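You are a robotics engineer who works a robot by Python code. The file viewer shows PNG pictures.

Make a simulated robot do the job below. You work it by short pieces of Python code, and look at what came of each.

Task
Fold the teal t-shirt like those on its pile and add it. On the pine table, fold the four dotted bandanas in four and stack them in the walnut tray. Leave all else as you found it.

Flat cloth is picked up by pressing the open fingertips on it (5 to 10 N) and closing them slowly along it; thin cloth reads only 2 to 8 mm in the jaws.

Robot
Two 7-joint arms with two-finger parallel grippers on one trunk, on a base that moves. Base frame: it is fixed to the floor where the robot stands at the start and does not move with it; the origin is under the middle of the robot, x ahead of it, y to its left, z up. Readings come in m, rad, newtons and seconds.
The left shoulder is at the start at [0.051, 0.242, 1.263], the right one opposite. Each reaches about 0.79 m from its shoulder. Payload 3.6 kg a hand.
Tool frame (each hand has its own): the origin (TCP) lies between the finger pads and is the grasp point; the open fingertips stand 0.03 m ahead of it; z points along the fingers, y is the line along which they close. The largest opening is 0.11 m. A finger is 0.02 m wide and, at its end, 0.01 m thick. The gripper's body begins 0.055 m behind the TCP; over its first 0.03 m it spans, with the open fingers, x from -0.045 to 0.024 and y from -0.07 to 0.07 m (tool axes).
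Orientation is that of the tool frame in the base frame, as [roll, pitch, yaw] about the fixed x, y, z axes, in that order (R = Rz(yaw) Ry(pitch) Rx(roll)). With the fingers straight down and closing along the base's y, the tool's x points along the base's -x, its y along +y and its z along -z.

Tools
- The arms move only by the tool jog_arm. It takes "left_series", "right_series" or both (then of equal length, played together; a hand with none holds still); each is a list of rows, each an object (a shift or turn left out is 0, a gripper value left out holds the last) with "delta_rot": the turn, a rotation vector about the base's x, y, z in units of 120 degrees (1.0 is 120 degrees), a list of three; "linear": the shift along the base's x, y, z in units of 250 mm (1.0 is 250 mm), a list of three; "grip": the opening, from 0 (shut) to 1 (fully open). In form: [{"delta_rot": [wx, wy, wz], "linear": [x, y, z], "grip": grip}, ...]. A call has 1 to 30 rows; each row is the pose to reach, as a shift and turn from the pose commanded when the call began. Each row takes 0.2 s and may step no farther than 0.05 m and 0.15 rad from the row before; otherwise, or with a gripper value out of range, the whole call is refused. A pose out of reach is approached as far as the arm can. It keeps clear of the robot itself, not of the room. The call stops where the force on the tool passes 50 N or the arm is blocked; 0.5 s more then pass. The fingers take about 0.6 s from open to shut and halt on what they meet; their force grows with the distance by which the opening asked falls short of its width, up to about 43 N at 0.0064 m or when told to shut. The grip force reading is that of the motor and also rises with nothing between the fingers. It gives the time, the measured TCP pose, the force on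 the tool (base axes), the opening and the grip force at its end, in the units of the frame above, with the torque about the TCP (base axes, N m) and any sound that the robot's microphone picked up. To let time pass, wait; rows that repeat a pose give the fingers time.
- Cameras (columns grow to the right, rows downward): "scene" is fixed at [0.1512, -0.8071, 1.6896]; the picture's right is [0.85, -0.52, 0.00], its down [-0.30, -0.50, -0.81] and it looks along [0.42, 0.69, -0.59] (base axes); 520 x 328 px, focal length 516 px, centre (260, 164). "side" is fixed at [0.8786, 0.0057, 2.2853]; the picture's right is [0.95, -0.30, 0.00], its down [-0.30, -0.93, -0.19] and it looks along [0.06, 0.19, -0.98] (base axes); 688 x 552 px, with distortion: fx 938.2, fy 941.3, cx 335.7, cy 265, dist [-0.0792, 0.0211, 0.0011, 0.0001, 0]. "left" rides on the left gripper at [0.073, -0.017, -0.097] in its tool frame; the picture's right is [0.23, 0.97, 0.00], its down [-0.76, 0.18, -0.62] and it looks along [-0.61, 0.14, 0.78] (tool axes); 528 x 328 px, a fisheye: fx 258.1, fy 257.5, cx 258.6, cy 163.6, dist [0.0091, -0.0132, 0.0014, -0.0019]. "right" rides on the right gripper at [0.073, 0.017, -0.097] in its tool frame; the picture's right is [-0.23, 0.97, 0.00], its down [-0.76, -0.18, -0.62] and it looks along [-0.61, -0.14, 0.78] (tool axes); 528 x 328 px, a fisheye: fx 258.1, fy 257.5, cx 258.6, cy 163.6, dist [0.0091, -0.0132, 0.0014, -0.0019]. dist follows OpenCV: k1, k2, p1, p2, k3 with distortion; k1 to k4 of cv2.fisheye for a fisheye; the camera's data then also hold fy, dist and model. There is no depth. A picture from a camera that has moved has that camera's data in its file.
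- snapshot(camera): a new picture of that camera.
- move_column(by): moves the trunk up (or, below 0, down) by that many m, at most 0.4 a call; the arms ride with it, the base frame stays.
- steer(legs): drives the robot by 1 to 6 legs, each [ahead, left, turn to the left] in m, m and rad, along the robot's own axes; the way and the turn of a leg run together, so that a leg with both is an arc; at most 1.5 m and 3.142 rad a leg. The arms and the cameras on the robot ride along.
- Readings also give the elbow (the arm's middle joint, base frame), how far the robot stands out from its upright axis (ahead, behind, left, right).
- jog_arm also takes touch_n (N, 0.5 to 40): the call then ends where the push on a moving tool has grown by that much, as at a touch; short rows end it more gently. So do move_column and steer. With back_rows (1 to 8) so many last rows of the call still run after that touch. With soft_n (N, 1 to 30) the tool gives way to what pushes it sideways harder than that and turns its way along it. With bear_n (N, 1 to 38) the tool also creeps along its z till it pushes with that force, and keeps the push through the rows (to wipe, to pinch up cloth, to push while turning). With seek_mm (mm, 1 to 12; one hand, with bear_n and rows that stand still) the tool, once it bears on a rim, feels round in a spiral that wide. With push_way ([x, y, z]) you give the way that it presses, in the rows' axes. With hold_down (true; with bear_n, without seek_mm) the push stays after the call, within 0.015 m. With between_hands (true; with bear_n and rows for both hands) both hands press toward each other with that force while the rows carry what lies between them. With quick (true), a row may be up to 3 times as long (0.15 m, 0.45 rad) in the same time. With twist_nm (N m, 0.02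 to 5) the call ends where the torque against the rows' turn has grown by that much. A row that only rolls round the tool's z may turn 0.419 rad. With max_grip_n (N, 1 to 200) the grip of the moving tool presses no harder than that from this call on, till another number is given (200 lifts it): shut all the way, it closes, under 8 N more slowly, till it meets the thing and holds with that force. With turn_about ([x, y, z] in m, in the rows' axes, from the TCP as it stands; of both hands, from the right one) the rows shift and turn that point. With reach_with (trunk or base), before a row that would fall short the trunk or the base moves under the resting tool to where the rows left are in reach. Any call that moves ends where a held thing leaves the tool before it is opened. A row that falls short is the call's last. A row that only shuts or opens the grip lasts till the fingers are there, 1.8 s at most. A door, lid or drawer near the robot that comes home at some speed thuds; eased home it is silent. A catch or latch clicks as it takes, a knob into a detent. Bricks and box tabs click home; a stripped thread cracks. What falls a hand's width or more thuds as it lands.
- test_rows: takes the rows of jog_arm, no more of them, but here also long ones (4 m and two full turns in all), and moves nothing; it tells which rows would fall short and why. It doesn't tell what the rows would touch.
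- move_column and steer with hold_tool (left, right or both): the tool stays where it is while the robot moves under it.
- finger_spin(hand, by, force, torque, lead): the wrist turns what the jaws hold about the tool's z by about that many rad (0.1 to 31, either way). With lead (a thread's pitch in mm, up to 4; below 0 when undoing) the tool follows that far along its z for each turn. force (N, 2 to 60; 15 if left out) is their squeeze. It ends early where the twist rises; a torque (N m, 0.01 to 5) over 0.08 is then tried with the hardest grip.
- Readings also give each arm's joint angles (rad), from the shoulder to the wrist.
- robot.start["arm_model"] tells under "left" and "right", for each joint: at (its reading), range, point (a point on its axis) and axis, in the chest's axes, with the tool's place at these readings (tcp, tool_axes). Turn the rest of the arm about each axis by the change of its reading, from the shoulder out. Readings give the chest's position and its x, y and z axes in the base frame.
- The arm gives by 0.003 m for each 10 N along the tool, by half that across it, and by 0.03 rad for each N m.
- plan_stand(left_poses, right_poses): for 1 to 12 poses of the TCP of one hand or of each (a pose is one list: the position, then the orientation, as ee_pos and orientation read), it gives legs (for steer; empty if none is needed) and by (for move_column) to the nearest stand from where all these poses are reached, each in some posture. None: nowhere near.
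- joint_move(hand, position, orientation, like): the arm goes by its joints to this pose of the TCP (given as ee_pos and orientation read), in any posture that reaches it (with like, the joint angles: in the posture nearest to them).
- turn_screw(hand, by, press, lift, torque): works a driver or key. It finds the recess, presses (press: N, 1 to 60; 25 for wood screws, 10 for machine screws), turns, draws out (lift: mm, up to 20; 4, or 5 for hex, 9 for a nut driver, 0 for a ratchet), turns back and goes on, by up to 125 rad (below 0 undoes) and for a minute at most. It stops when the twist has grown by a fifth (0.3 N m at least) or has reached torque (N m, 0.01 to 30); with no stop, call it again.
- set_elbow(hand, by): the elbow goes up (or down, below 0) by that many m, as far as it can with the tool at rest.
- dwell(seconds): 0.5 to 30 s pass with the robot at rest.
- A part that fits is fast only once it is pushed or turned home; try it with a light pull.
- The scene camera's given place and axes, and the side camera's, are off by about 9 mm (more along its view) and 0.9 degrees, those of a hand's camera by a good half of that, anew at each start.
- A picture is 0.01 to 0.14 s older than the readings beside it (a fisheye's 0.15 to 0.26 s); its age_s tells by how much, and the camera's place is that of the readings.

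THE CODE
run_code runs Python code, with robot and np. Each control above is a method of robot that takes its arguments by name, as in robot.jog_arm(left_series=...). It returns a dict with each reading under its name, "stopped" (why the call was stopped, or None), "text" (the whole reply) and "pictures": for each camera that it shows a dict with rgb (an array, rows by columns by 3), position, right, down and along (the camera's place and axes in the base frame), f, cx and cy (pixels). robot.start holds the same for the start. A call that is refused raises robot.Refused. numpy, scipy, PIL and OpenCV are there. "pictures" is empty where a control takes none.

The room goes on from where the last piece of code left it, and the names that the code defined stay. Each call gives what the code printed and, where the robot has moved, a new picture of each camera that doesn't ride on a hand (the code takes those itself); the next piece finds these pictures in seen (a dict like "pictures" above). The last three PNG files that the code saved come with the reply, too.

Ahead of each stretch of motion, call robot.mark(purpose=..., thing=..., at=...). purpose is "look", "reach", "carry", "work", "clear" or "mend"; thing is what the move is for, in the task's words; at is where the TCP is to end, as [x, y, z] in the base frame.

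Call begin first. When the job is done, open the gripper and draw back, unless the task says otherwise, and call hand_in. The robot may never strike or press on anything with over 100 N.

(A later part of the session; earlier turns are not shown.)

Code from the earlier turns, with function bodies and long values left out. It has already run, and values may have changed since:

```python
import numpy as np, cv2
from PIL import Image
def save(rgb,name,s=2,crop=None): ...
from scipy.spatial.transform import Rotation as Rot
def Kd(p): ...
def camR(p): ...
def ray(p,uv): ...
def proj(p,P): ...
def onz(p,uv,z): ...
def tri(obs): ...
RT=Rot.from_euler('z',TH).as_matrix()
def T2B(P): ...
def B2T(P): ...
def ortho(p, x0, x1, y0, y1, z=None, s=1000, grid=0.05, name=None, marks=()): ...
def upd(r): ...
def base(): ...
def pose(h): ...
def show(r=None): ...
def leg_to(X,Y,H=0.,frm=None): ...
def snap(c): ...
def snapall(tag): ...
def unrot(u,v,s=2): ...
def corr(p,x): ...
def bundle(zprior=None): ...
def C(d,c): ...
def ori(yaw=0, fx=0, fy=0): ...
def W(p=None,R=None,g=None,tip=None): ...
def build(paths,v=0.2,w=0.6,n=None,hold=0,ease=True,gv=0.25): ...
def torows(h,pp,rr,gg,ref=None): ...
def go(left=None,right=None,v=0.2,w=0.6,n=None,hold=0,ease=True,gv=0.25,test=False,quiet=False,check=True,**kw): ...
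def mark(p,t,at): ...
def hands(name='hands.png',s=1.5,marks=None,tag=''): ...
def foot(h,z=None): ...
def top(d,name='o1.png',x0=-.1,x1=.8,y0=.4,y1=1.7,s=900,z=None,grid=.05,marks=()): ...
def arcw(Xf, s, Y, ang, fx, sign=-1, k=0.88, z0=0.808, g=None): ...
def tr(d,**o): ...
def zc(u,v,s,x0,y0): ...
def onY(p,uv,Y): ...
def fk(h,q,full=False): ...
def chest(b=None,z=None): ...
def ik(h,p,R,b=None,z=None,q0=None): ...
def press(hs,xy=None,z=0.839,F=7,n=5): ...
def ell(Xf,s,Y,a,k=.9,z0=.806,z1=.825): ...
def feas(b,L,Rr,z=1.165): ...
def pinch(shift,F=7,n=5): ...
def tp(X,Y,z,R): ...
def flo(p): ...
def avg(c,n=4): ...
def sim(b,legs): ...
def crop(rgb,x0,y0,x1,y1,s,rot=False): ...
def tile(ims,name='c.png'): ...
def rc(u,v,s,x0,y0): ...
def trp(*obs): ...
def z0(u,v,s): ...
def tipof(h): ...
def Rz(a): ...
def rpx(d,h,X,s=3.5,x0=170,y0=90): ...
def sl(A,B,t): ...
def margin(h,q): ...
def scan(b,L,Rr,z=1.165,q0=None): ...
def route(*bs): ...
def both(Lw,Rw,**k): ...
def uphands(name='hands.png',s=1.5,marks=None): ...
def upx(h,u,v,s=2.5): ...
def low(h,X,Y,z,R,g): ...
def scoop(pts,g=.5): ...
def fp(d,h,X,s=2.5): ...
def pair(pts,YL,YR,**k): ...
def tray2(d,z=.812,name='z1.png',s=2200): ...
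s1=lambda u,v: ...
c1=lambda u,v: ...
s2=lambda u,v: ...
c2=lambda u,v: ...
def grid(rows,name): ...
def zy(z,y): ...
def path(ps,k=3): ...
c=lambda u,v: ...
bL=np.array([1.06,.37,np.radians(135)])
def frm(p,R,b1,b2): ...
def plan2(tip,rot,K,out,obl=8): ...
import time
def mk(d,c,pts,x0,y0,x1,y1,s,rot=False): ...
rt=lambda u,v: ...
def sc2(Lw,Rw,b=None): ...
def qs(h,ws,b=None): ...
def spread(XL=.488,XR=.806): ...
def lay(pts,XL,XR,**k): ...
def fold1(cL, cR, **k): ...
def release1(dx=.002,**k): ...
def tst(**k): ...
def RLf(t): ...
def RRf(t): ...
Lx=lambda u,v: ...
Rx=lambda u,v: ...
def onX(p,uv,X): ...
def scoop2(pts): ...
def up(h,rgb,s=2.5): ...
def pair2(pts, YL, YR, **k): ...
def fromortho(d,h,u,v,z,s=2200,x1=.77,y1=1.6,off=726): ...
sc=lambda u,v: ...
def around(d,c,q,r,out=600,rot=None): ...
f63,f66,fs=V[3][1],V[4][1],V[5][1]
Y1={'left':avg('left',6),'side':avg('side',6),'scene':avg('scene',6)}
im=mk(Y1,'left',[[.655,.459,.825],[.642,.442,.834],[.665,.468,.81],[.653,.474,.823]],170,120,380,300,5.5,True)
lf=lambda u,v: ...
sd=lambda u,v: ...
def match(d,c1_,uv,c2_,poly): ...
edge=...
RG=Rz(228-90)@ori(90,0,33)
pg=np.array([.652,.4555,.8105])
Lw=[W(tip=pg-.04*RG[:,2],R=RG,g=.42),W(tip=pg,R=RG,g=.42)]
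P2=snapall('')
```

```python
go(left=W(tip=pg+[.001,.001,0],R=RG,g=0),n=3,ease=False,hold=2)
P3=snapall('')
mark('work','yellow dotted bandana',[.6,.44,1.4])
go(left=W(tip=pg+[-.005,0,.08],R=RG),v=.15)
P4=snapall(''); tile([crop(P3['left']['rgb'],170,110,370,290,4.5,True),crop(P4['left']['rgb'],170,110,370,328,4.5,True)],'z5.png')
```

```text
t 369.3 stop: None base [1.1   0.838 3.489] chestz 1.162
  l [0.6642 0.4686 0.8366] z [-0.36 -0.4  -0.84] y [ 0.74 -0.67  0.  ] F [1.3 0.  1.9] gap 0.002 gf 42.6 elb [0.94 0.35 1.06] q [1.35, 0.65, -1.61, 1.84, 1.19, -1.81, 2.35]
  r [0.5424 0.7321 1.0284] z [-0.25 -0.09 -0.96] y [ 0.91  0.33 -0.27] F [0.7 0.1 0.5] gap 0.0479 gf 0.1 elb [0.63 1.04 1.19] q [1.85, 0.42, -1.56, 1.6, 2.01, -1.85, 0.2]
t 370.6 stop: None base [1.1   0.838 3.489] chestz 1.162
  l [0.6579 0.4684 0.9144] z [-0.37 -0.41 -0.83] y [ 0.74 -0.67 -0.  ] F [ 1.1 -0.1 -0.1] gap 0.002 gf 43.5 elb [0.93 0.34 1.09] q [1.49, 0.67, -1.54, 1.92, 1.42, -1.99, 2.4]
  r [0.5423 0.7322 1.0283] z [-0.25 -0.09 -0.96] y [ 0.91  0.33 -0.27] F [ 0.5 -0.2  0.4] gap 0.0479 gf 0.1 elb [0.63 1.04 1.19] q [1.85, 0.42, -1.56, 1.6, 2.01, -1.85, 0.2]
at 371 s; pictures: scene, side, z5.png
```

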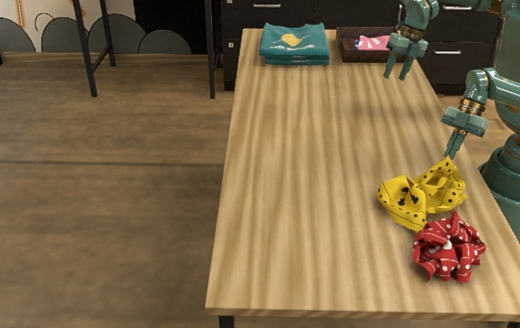

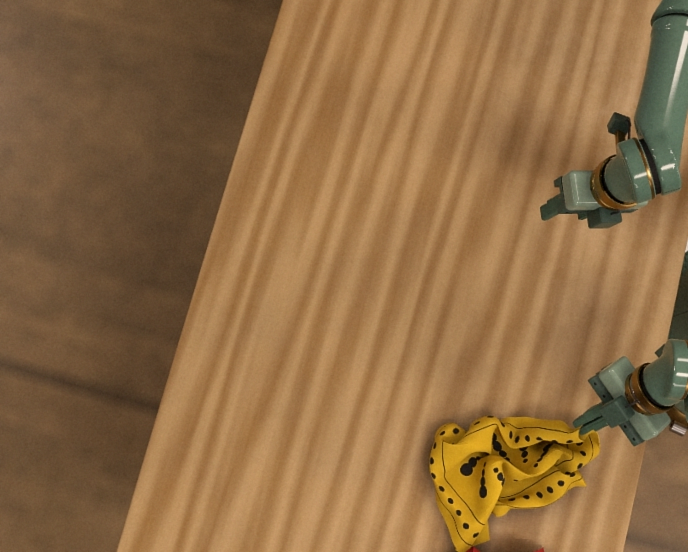

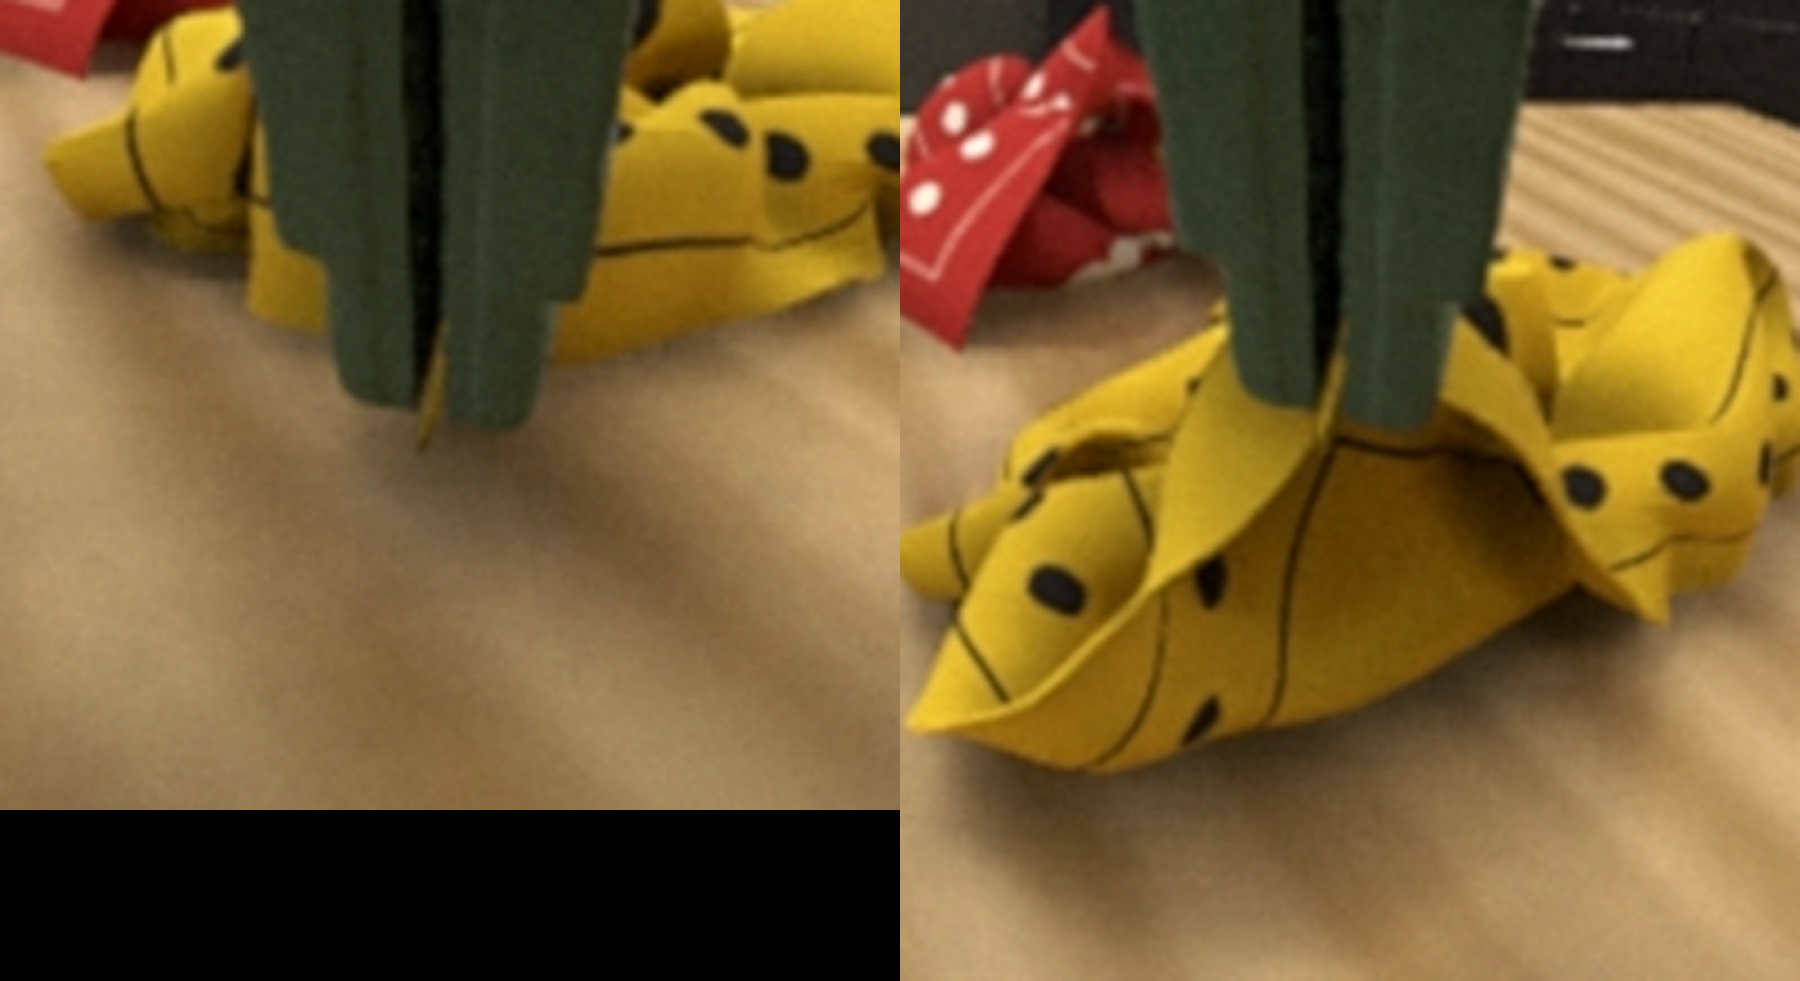

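```python
b0=base()
H=frm(*tp(.46,.61,1.41,Rz(155-90)@ori(90,0,50)),bL,b0); print(H[0].round(3))
go(left=[W(tip=[.625,.455,1.1],R=sl(RG,H[1],.4)),W(p=H[0],R=H[1])],v=.25,w=.7)
Pa=snapall('')
upd(robot.steer(legs=route((1.06,.37,135)))); show()
```

```text
[0.646 0.411 1.429]
t 373.9 stop: None base [1.1   0.838 3.489] chestz 1.1637
  l [0.6461 0.4102 1.4294] z [-0.58 -0.49 -0.65] y [ 0.64 -0.77 -0.  ] F [1.6 0.1 0. ] gap 0.002 gf 42.8 elb [0.93 0.4  1.34] q [2.37, 0.44, -1.19, 1.17, 2.03, -2.48, 1.8]
  r [0.5423 0.7321 1.0282] z [-0.25 -0.09 -0.96] y [ 0.91  0.33 -0.27] F [ 0.7 -0.   0.5] gap 0.0479 gf 0.0 elb [0.63 1.03 1.19] q [1.85, 0.42, -1.56, 1.6, 2.01, -1.85, 0.2]
leg dist 0.45 edge dist 0.28
t 378.4 stop: None base [1.064 0.366 2.363] chestz 1.1636
  l [0.479  0.5945 1.4295] z [-0.69  0.32 -0.65] y [-0.41 -0.91 -0.  ] F [ 0.4 -1.3 -0.2] gap 0.002 gf 43.0 elb [0.6  0.34 1.34] q [2.37, 0.44, -1.19, 1.17, 2.03, -2.48, 1.8]
  r [0.7249 0.8262 1.0285] z [-0.19  0.19 -0.96] y [ 0.68 -0.68 -0.27] F [ 0.4 -0.7  0.1] gap 0.0479 gf 0.0 elb [1.04 0.87 1.19] q [1.85, 0.42, -1.56, 1.6, 2.01, -1.85, 0.2]
at 379 s; pictures: scene, side
```

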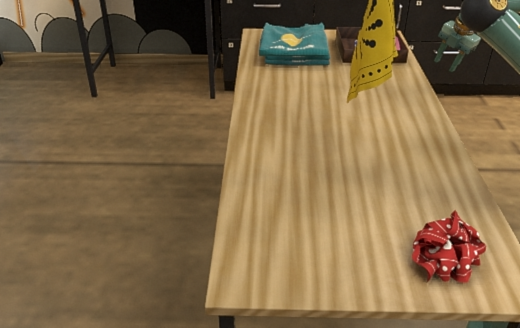

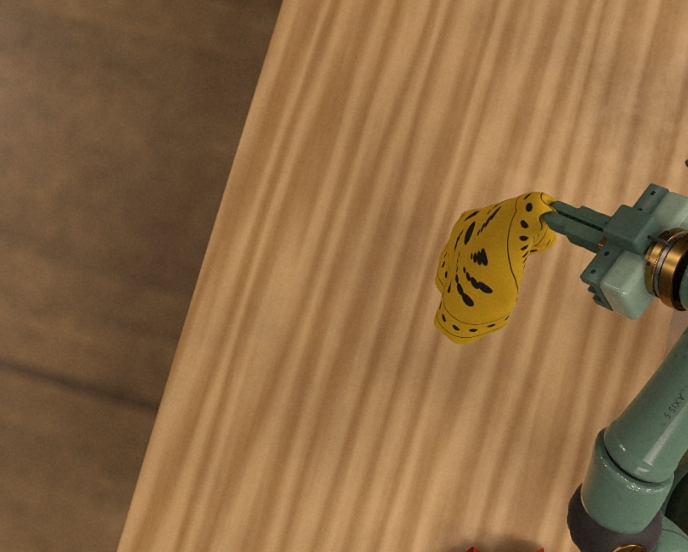

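```python
time.sleep(2.5)
B=snapall('')
tile([crop(B['scene']['rgb'],335,0,435,125,7),crop(B['side']['rgb'],430,160,620,340,5)],'z5.png')
Image.fromarray(crop(B['left']['rgb'],100,100,450,328,4,True)).save('z6.png')
```

```text
at 381 s; pictures: z5.png, z6.png
```

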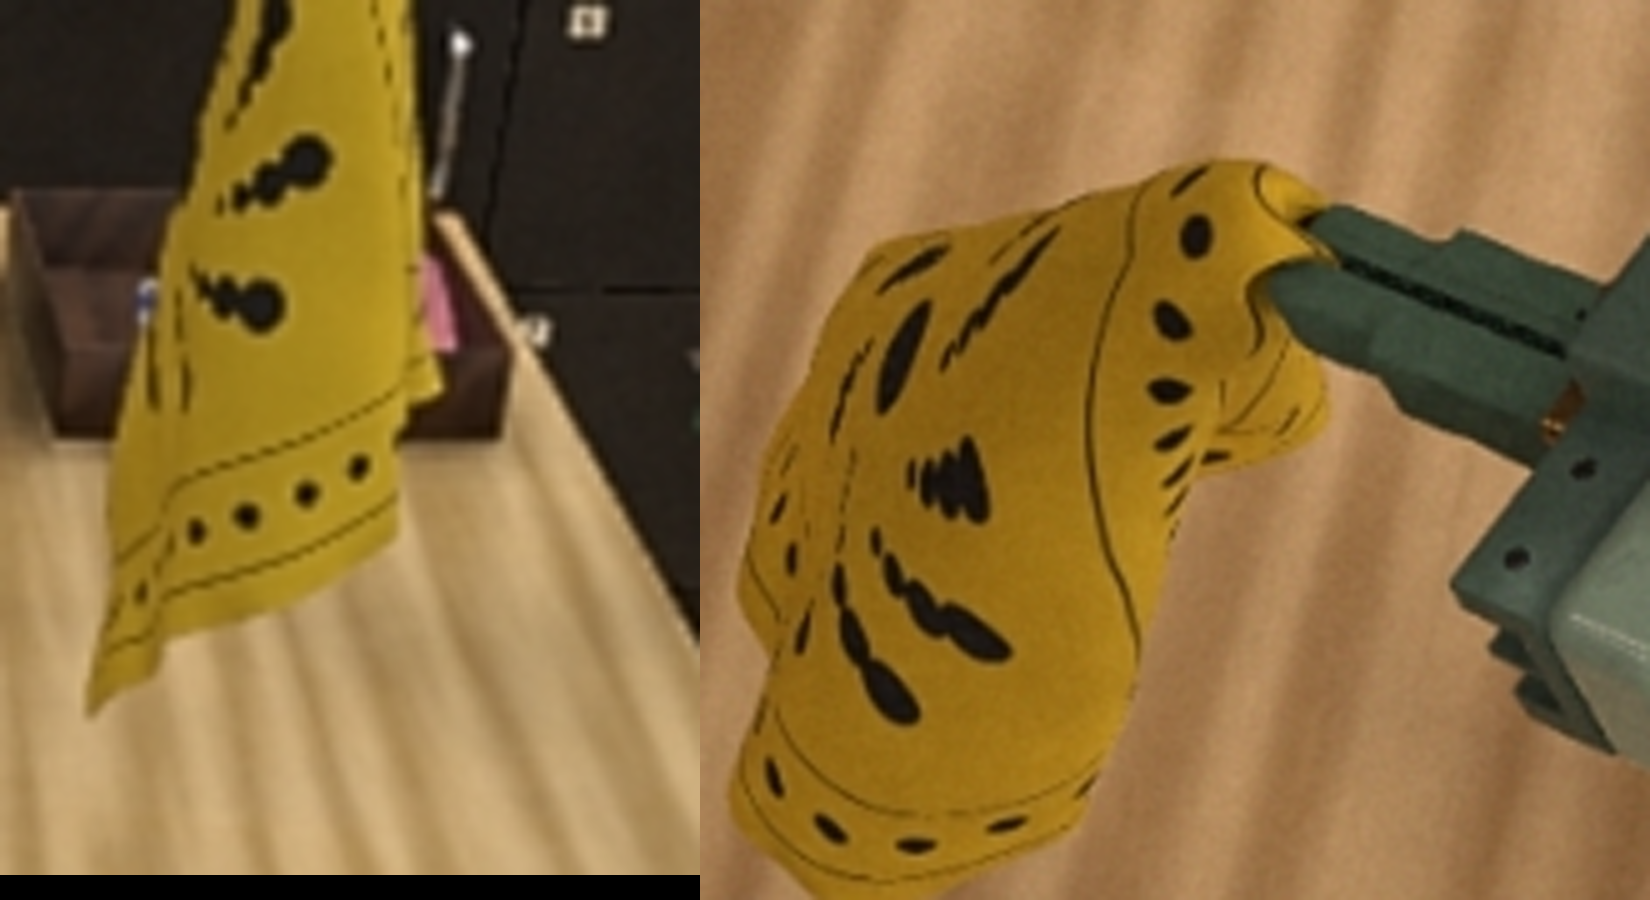

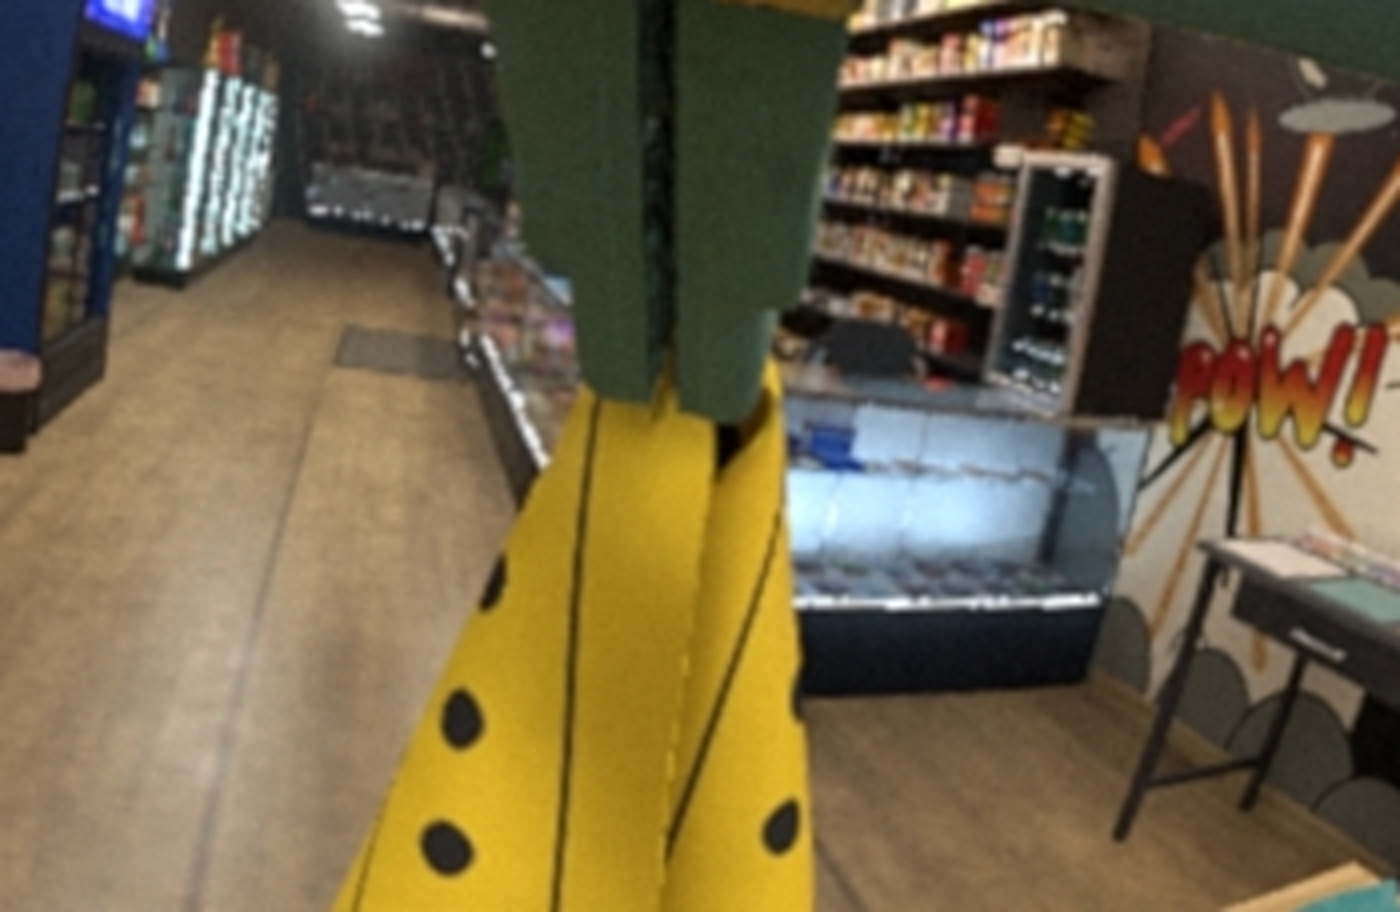

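```python
RR=Rz(178-180)@ori(180,-90,0)
mark('reach','yellow dotted bandana, second corner',[.5,.62,1.12])
Rw=[W(tip=[.68,.76,1.06],R=sl(pose('right')[1],RR,.55),g=.33),W(tip=[.60,.66,1.10],R=RR,g=.27)]
go(right=Rw,v=.2,w=.7)
B=snapall('')
tile([crop(B['scene']['rgb'],335,0,455,125,6),crop(B['right']['rgb'],120,90,380,328,4,True)],'z5.png')
```

```text
t 384.4 stop: None base [1.064 0.366 2.363] chestz 1.1636
  l [0.4788 0.5945 1.4294] z [-0.69  0.32 -0.65] y [-0.41 -0.91 -0.  ] F [ 0.6 -1.5 -0.3] gap 0.002 gf 43.1 elb [0.6  0.34 1.34] q [2.37, 0.44, -1.19, 1.17, 2.03, -2.48, 1.8]
  r [0.6302 0.6587 1.1002] z [-1.    0.04 -0.  ] y [-0.04 -1.   -0.  ] F [ 0.1 -0.1  0.5] gap 0.03 gf 0.0 elb [1.03 0.8  0.97] q [1.04, 0.23, -1.07, 2.04, 0.21, -1.03, 1.15]
at 384 s; pictures: scene, side, z5.png
```

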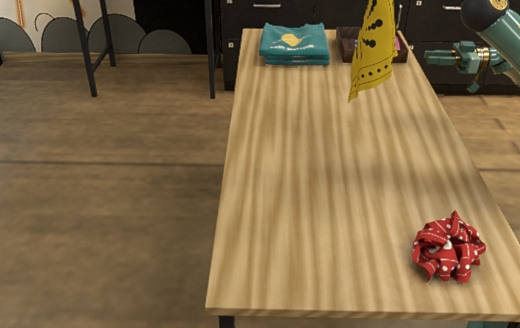

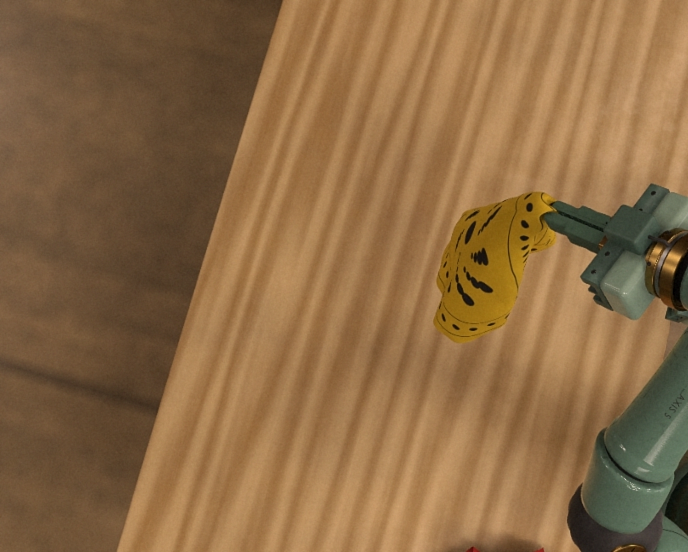

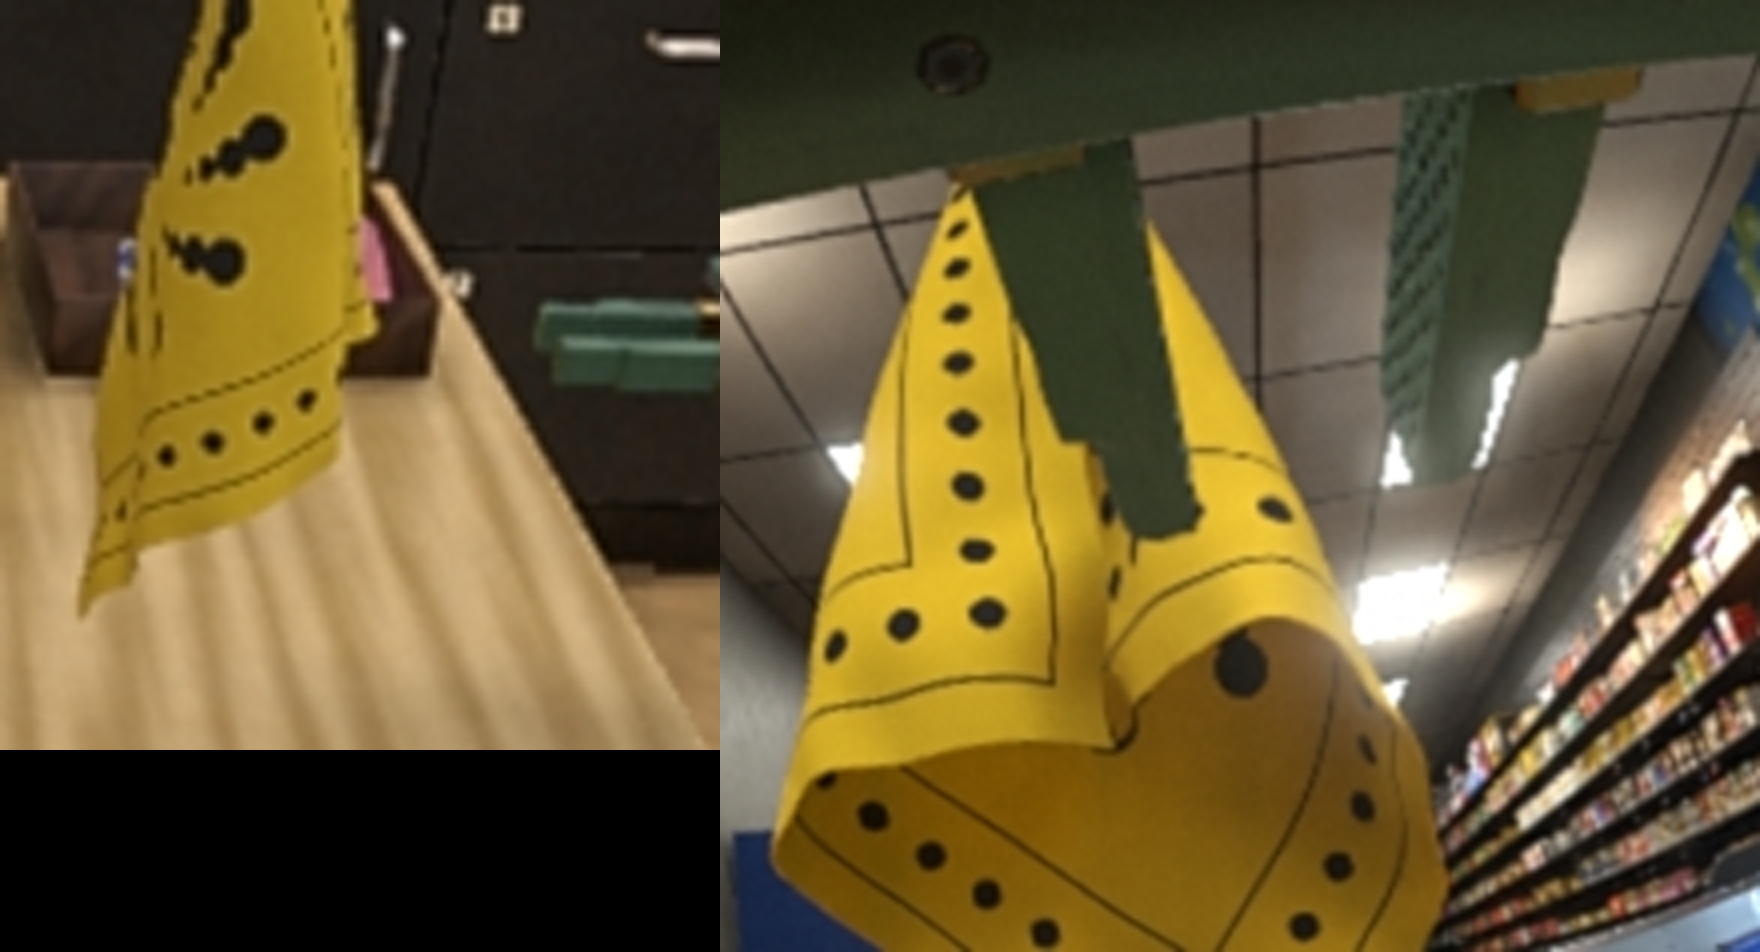

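```python
B={c:avg(c,6) for c in('scene','right','side')}
tile([crop(B['scene']['rgb'],375,20,410,80,14),crop(B['side']['rgb'],510,205,570,290,10)],'z5.png')
rt=lambda u,v: rc(u-720,v,4,120,90)
cr=C(B,'right'); o=B2T(cr['position']); print(o)
def rayT(uv): return RT.T@ray(cr,uv)[0]
# flap as a rigid plane: solve PnP from known pattern (a: from vertical edge, b: from lower edge)
pat=[((1112,748),0,0),((1054,683),.018,.018),((987,613),.037,.037),((976,550),.037,.0605),((967,486),.037,.084),((963,423),.037,.1075),((958,362),.037,.131),((903,625),.0605,.037),((912,565),.057,.057)]
from scipy.optimize import least_squares
def fit(pat,cam,f,R0,p0):
    def res(x):
        R=Rot.from_rotvec(x[:3]).as_matrix()@R0
        return np.concatenate([proj(cam,T2B(x[3:]+R[:,0]*a+R[:,1]*b))[0]-f(*uv) for uv,a,b in pat])
    s=least_squares(res,np.r_[0,0,0,p0]); R=Rot.from_rotvec(s.x[:3]).as_matrix()@R0
    print('corner',s.x[3:].round(3),'along lower edge',R[:,0].round(2),'up',R[:,1].round(2),'rms',np.sqrt(np.mean(s.fun**2)).round(2)); return s.x[3:],R
for yaw in(-35,0,35): K,RK=fit(pat,cr,rt,Rz(yaw)@np.c_[[0,-1,0],[0,0,1],[-1,0,0]],[.48,.62,1.1])
print(proj(C(B,'scene'),T2B(K)),proj(C(B,'side'),T2B(K)))
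```

```text
[0.73267277 0.6408174  1.02540537]
corner [0.429 0.613 1.11 ] along lower edge [ 0.51 -0.86 -0.04] up [ 0.05 -0.02  1.  ] rms 1.04
corner [0.429 0.613 1.11 ] along lower edge [ 0.51 -0.86 -0.04] up [ 0.05 -0.02  1.  ] rms 1.04
corner [0.429 0.613 1.11 ] along lower edge [ 0.51 -0.86 -0.04] up [ 0.05 -0.02  1.  ] rms 1.04
[[368.26578561  59.26289614]] [[479.26942845 258.20386565]]
at 384 s; pictures: z5.png
```

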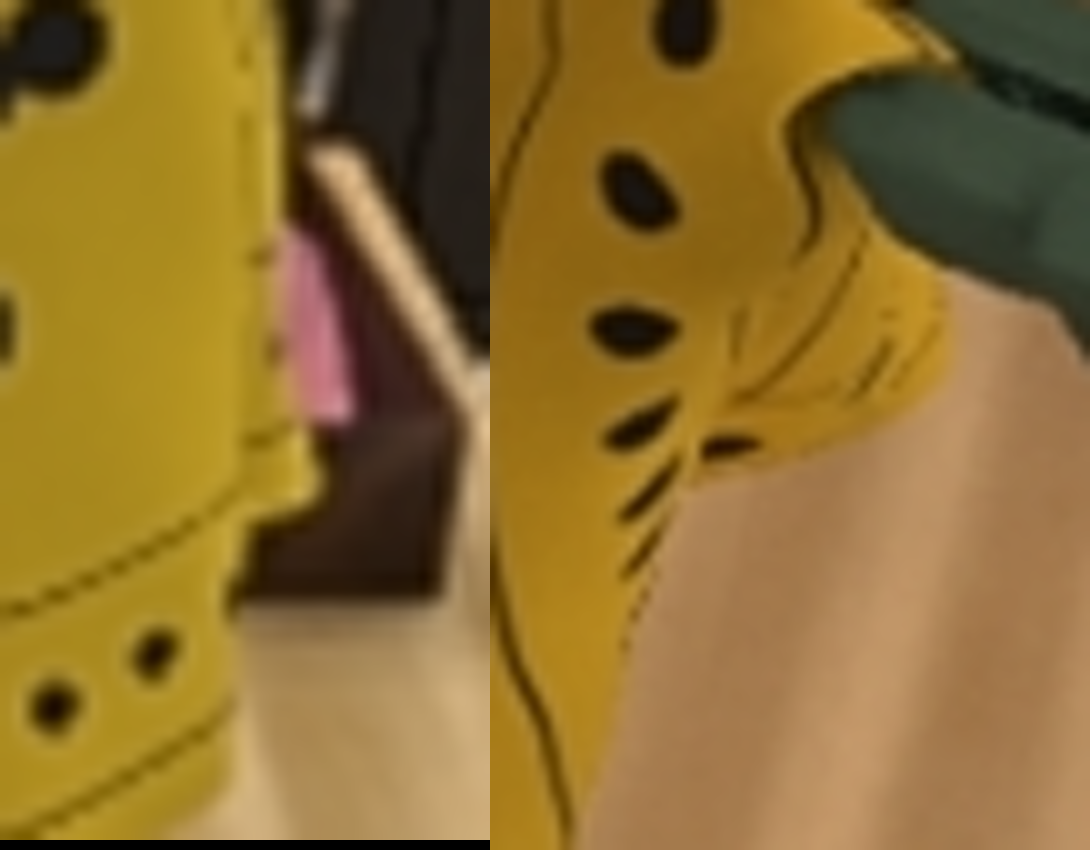

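```python
RLa=pose('left')[1]; tL=tipof('left')
RLn=Rz(20)@ori(205,0,54)
Lw=[W(tip=tL+[0,.005,0],R=Rz(42)@ori(148,0,52)),W(tip=[.46,.625,1.40],R=RLn)]
qs('left',Lw)
go(left=Lw,v=.1,w=.65)
time.sleep(2.0)
B=snapall('')
tile([crop(B['scene']['rgb'],335,0,455,125,6),crop(B['right']['rgb'],120,90,400,328,4,True)],'z5.png')
```

```text
left [ 2.3   0.58 -1.08  1.25  1.97 -2.13  2.28] 0.0 0.67
left [ 2.23  0.65 -1.04  1.19  2.1  -1.88  2.78] 0.0 0.22
t 387.8 stop: None base [1.064 0.366 2.363] chestz 1.1636
  l [0.4683 0.6018 1.4178] z [-0.27  0.76 -0.59] y [ 0.58 -0.36 -0.73] F [ 0.2 -1.3  0. ] gap 0.002 gf 43.4 elb [0.56 0.28 1.3 ] q [2.26, 0.67, -1.08, 1.21, 2.13, -1.87, 2.79]
  r [0.6298 0.6584 1.0997] z [-1.    0.04 -0.  ] y [-0.04 -1.    0.  ] F [0.2 0.  0.7] gap 0.03 gf 0.1 elb [1.03 0.8  0.97] q [1.04, 0.23, -1.07, 2.04, 0.21, -1.03, 1.15]
at 391 s; pictures: scene, side, z5.png
```

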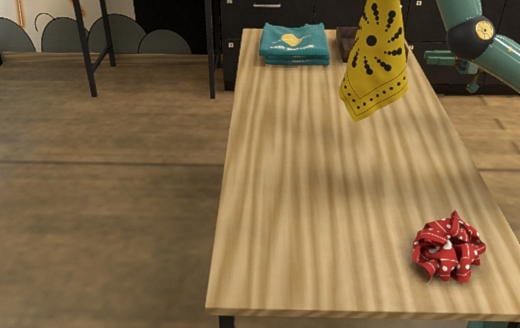

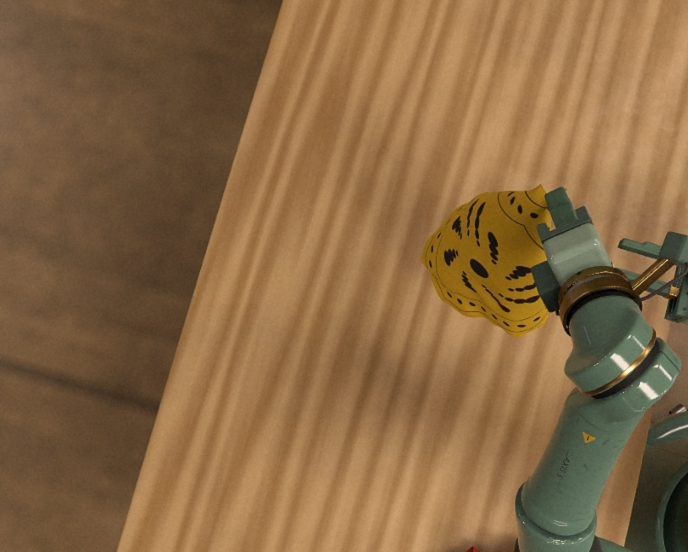

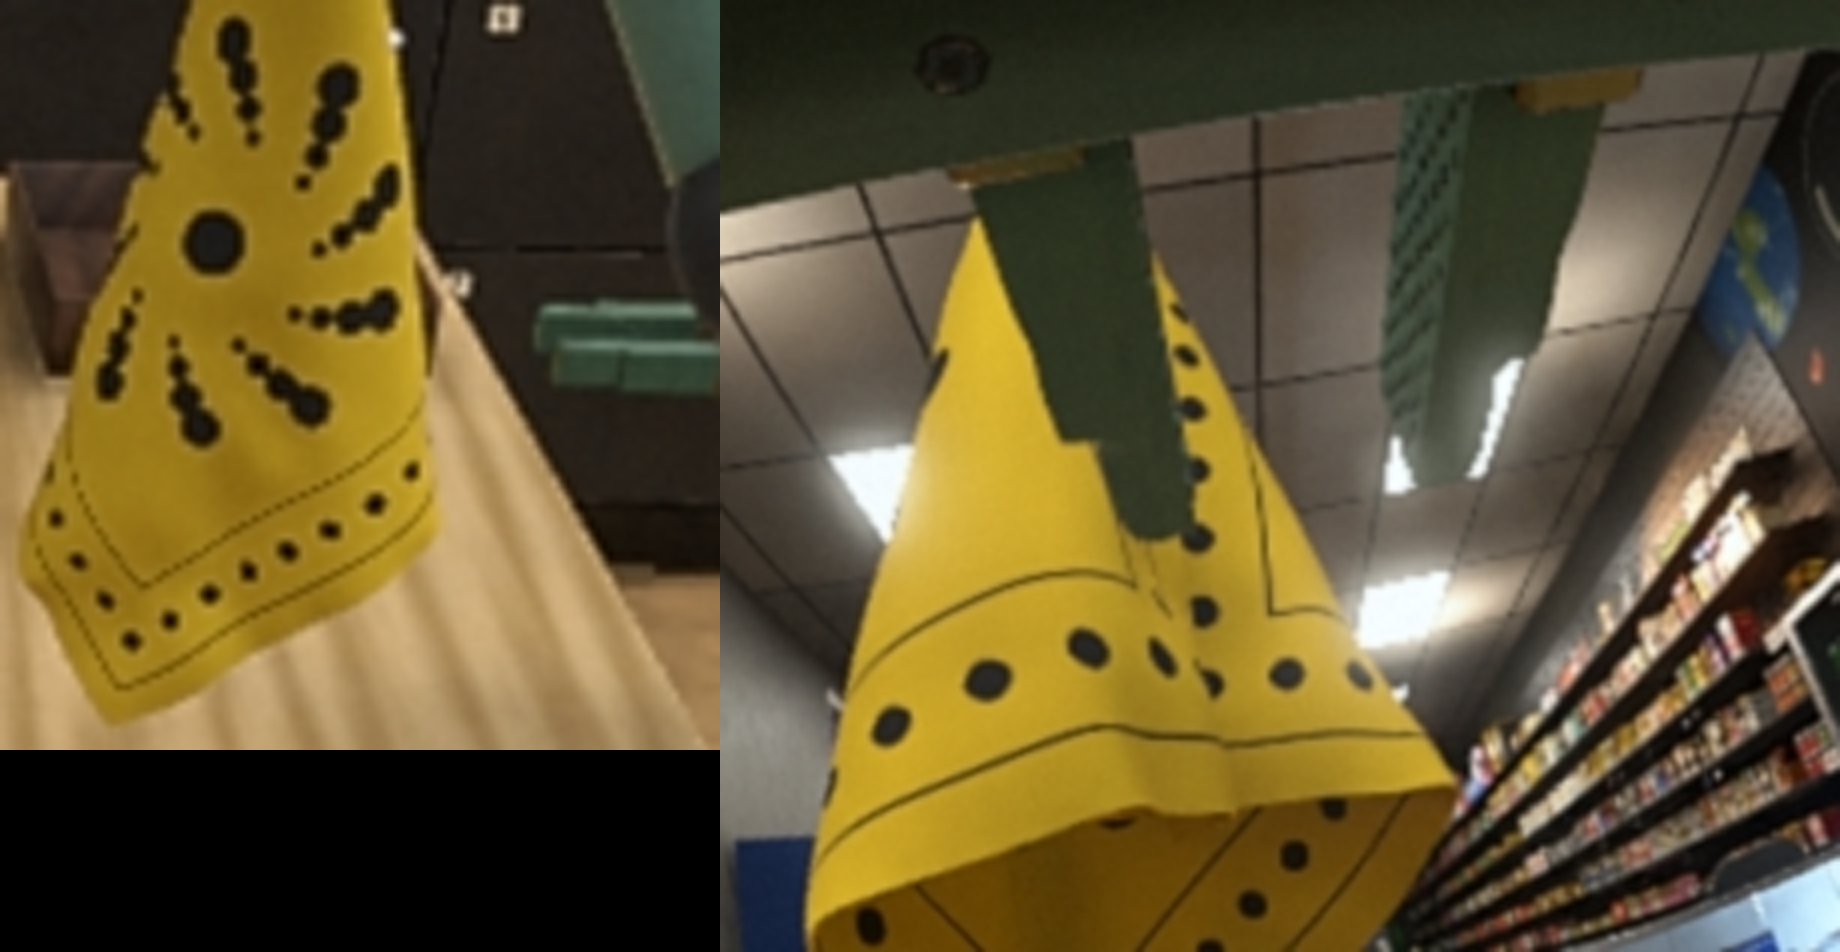

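```python
B={c:avg(c,5) for c in('scene','right','side','left')}
tile([crop(B['left']['rgb'],0,60,330,328,3,True),crop(B['right']['rgb'],200,200,320,310,8,True)],'z5.png')
cr=C(B,'right')
pat2=[((1212,684),.037,.037),((1204,610),.037,.0605),((1197,538),.037,.084),((1195,469),.037,.1075),((1287,674),.0605,.037),((1272,613),.057,.057),((1360,676),.084,.037)]
for yaw in(-35,35): fit(pat2,cr,rt,Rz(yaw)@np.c_[[0,1,0],[0,0,1],[1,0,0]],[.48,.66,1.1])
pat1=[((1232,818),0,0),((1162,657),.037,.037),((1088,648),.0605,.037),((1133,585),.057,.057)]
for yaw in(-70,-35,35): fit(pat1,cr,rt,Rz(yaw)@np.c_[[0,-1,0],[0,0,1],[-1,0,0]],[.48,.66,1.1])
```

```text
corner [0.43  0.603 1.089] along lower edge [-0.17  0.98 -0.08] up [0.14 0.11 0.98] rms 0.52
corner [0.43  0.603 1.089] along lower edge [-0.17  0.98 -0.08] up [0.14 0.11 0.98] rms 0.52
corner [0.524 0.641 1.063] along lower edge [-0.5  -0.76  0.41] up [-0.15  0.54  0.83] rms 0.17
corner [0.524 0.641 1.063] along lower edge [-0.5  -0.76  0.41] up [-0.15  0.54  0.83] rms 0.17
corner [0.524 0.641 1.063] along lower edge [-0.5  -0.76  0.41] up [-0.15  0.54  0.83] rms 0.17
at 392 s; pictures: z5.png
```

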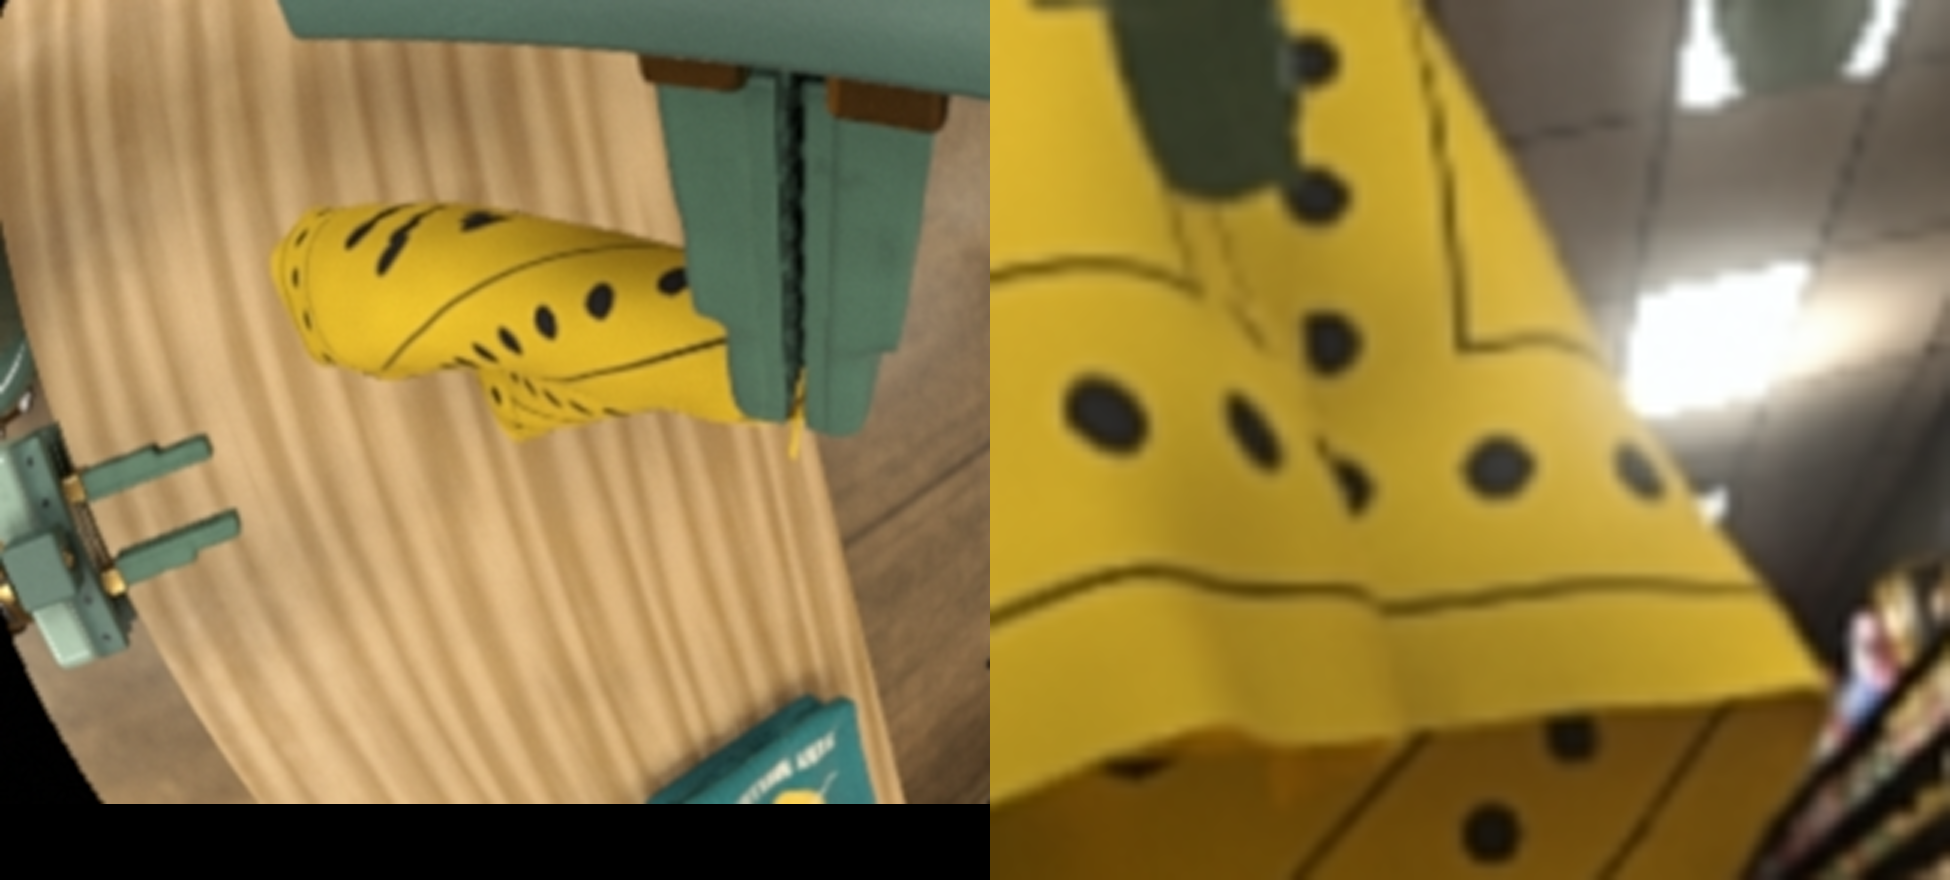

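```python
def upR(hd,tilt,side): return Rz(hd-180)@(RLf(90+tilt) if side=='L' else RRf(90+tilt))
def horiz(hd,yaw): return Rz(hd-180)@ori(yaw,-90,0)
for side in('L','R'):
  for hd,tilt in[(205,55),(195,55),(205,45)]:
    RU=upR(hd,tilt,side); tg=np.array([.565,.62,1.16])
    fin=ori(180,-6,35) if side=='L' else ori(0,-6,35); mid=horiz(170,150 if side=='L' else 330)
    Rw=[W(tip=[.66,.67,1.08],R=sl(pose('right')[1],RU,.5)),W(tip=tg-.07*RU[:,2],R=RU),W(tip=tg,R=RU),W(tip=[.62,.63,1.17],R=sl(RU,mid,.55)),W(tip=[.67,.65,1.19],R=sl(mid,fin,.2)),W(tip=[.75,.64,1.2],R=sl(mid,fin,.7)),W(tip=[.80,.615,1.165],R=fin)]
    print(side,hd,tilt,tst(right=Rw)); qs('right',Rw)
```

```text
L 205 55 every row is in reach
right [ 0.85  0.47 -1.02  1.88  0.28  0.2   1.24] 0.0 0.63
right [ 0.94  0.01 -1.14  1.18  0.22  1.15  1.52] 0.0 0.41
right [ 1.04 -0.1  -1.1   1.13  0.29  1.03  1.55] 0.0 0.3
right [ 0.81  0.11 -0.81  2.01  0.34 -0.44  1.51] 0.0 0.51
right [ 1.31  0.06 -0.87  2.24  1.03 -2.09  1.82] 0.0 0.28
right [ 2.16  0.14 -1.21  1.95  2.37 -2.42  2.08] 0.0 0.44
right [ 2.43 -0.04 -1.49  1.82  2.84 -2.5   2.  ] 0.0 0.02
L 195 55 every row is in reach
right [ 0.73  0.41 -0.92  1.9   0.19  0.13  1.22] 0.0 0.61
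right [ 0.8  -0.04 -1.01  1.27  0.18  1.02  1.39] 0.0 0.36
right [ 0.92 -0.15 -0.97  1.2   0.24  0.9   1.42] 0.0 0.25
right [ 0.72  0.03 -0.76  2.02  0.28 -0.48  1.42] 0.0 0.43
right [ 1.15 -0.09 -0.75  2.24  0.96 -2.18  1.65] 0.0 0.28
right [ 2.13  0.13 -1.18  1.95  2.4  -2.5   2.13] 0.0 0.36
right [ 2.41 -0.04 -1.48  1.82  2.85 -2.53  2.03] 0.0 0.01
L 205 45 every row is in reach
right [ 0.86  0.5  -1.01  1.95  0.37  0.02  1.28] 0.0 0.56
right [ 0.95  0.16 -1.15  1.44  0.39  0.82  1.58] 0.0 0.57
right [ 1.05  0.02 -1.12  1.34  0.45  0.72  1.61] 0.0 0.42
right [ 0.85  0.13 -0.82  2.04  0.39 -0.6   1.59] 0.0 0.47
right [ 1.34  0.08 -0.89  2.24  1.04 -2.07  1.85] 0.0 0.28
right [ 2.17  0.14 -1.22  1.95  2.36 -2.41  2.07] 0.0 0.45
right [ 2.43 -0.04 -1.5   1.82  2.83 -2.49  1.99] 0.0 0.03
R 205 55 right hand would fall short: row 26, 27, 28, 29, 30 (row 26: joint 2, 6 at its end (1 is at the shoulder); short by 0.007 m and 1.641 rad; another posture of the arm reac
right [ 0.85  0.38 -1.26  1.93 -1.24 -0.8   1.6 ] 0.0 0.58
right [ 1.12  0.06 -1.45  1.18 -1.85 -1.32  2.03] 0.0 0.46
right [ 1.23 -0.04 -1.42  1.13 -1.81 -1.21  1.98] 0.0 0.36
right [ 1.62  0.4  -1.68  2.01 -0.57 -0.89  0.24] 0.0 0.51
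right [ 2.6   0.26 -2.    2.24  0.93 -1.11 -0.47] 0.0 0.28
right [ 2.82  0.17 -1.83  1.95  2.29 -1.42 -1.64] 0.0 0.15
right [ 2.89 -0.09 -1.87  1.82  2.74 -1.78 -1.78] 0.0 0.08
R 195 55 right hand would fall short: row 26, 27, 28, 29, 30 (row 26: joint 2, 6 at its end (1 is at the shoulder); short by 0.007 m and 1.641 rad; another posture of the arm reac
right [ 0.86  0.36 -1.28  1.96 -1.1  -0.89  1.44] 0.0 0.56
right [ 1.1   0.06 -1.47  1.27 -1.72 -1.3   1.73] 0.0 0.46
right [ 1.21 -0.04 -1.43  1.2  -1.67 -1.2   1.69] 0.0 0.36
right [ 1.58  0.37 -1.66  2.02 -0.51 -1.    0.15] 0.0 0.5
right [ 2.48  0.31 -1.9   2.24  0.98 -1.21 -0.57] 0.0 0.28
right [ 2.74  0.19 -1.76  1.95  2.27 -1.52 -1.58] 0.0 0.23
right [ 2.83 -0.07 -1.82  1.82  2.73 -1.85 -1.72] 0.0 0.14
R 205 45 right hand would fall short: row 25, 26, 27, 28, 29, 30 (row 25: joint 2, 6, 7 at its end (1 is at the shoulder); short by 0.005 m and 1.588 rad; another posture of the a
right [ 0.84  0.41 -1.21  1.98 -1.14 -0.66  1.43] 0.0 0.53
right [ 1.17  0.22 -1.47  1.44 -1.84 -1.03  1.84] 0.0 0.62
right [ 1.26  0.08 -1.43  1.34 -1.8  -0.94  1.8 ] 0.0 0.48
right [ 1.72  0.4  -1.73  2.04 -0.4  -0.92  0.2 ] 0.0 0.47
right [ 2.63  0.25 -2.03  2.24  0.92 -1.09 -0.45] 0.0 0.28
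right [ 2.84  0.17 -1.85  1.95  2.3  -1.39 -1.66] 0.0 0.13
right [ 2.9  -0.09 -1.88  1.82  2.74 -1.77 -1.8 ] 0.0 0.07
at 392 s; pictures: scene, side
```

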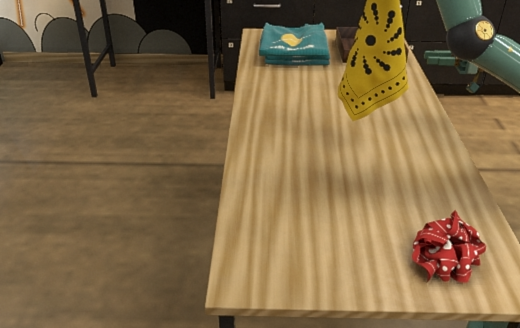

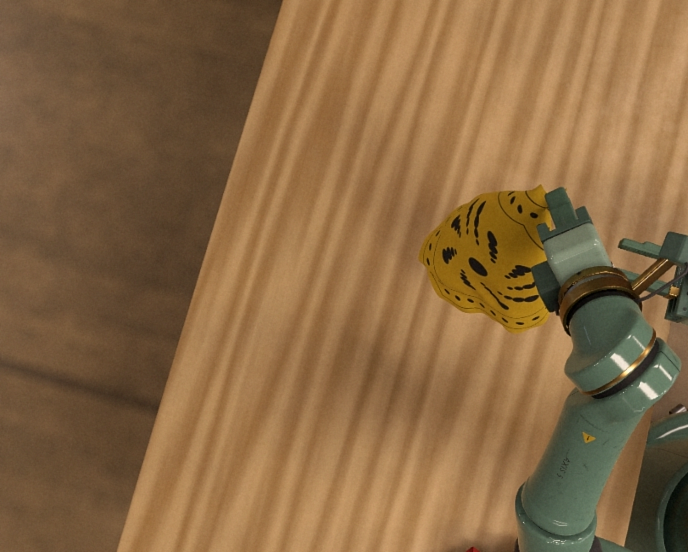

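```python
RU=upR(203,52,'L'); RLa=pose('left')[1]; RLn=Rz(-25)@RLa
Lw=[W(tip=[.50,.622,1.435],R=sl(RLa,RLn,.5)),W(tip=[.575,.62,1.45],R=RLn)]
Rw=[W(tip=[.635,.675,1.075],R=sl(pose('right')[1],RU,.55),g=.3),W(tip=[.615,.655,1.082],R=RU,g=.3)]
qs('left',Lw)
both(Lw,Rw,v=.1,w=.5)
time.sleep(2.5)
B=snapall('')
tile([crop(B['scene']['rgb'],370,0,490,125,6),crop(B['right']['rgb'],120,90,400,328,4,True)],'z5.png')
tile([crop(B['left']['rgb'],0,60,330,328,3,True)],'z6.png')
```

```text
left [ 2.32  0.59 -1.02  1.05  2.31 -1.97  2.64] 0.0 0.36
left [ 2.34  0.57 -0.98  1.12  2.5  -2.02  2.66] 0.0 0.35
t 396.6 stop: None base [1.064 0.366 2.363] chestz 1.1627
  l [0.5722 0.596  1.4669] z [ 0.07  0.8  -0.59] y [ 0.37 -0.57 -0.73] F [ 0.1 -1.  -0.1] gap 0.002 gf 42.6 elb [0.58 0.3  1.33] q [2.36, 0.58, -0.99, 1.13, 2.52, -2.02, 2.67]
  r [0.6318 0.6629 1.0584] z [-0.56 -0.24  0.79] y [0.72 0.31 0.61] F [-0.9  0.3 -0.4] gap 0.033 gf 0.1 elb [1.02 0.75 0.94] q [0.91, 0.11, -1.16, 1.29, 0.27, 1.1, 1.5]
at 400 s; pictures: scene, side, z5.png, z6.png
```

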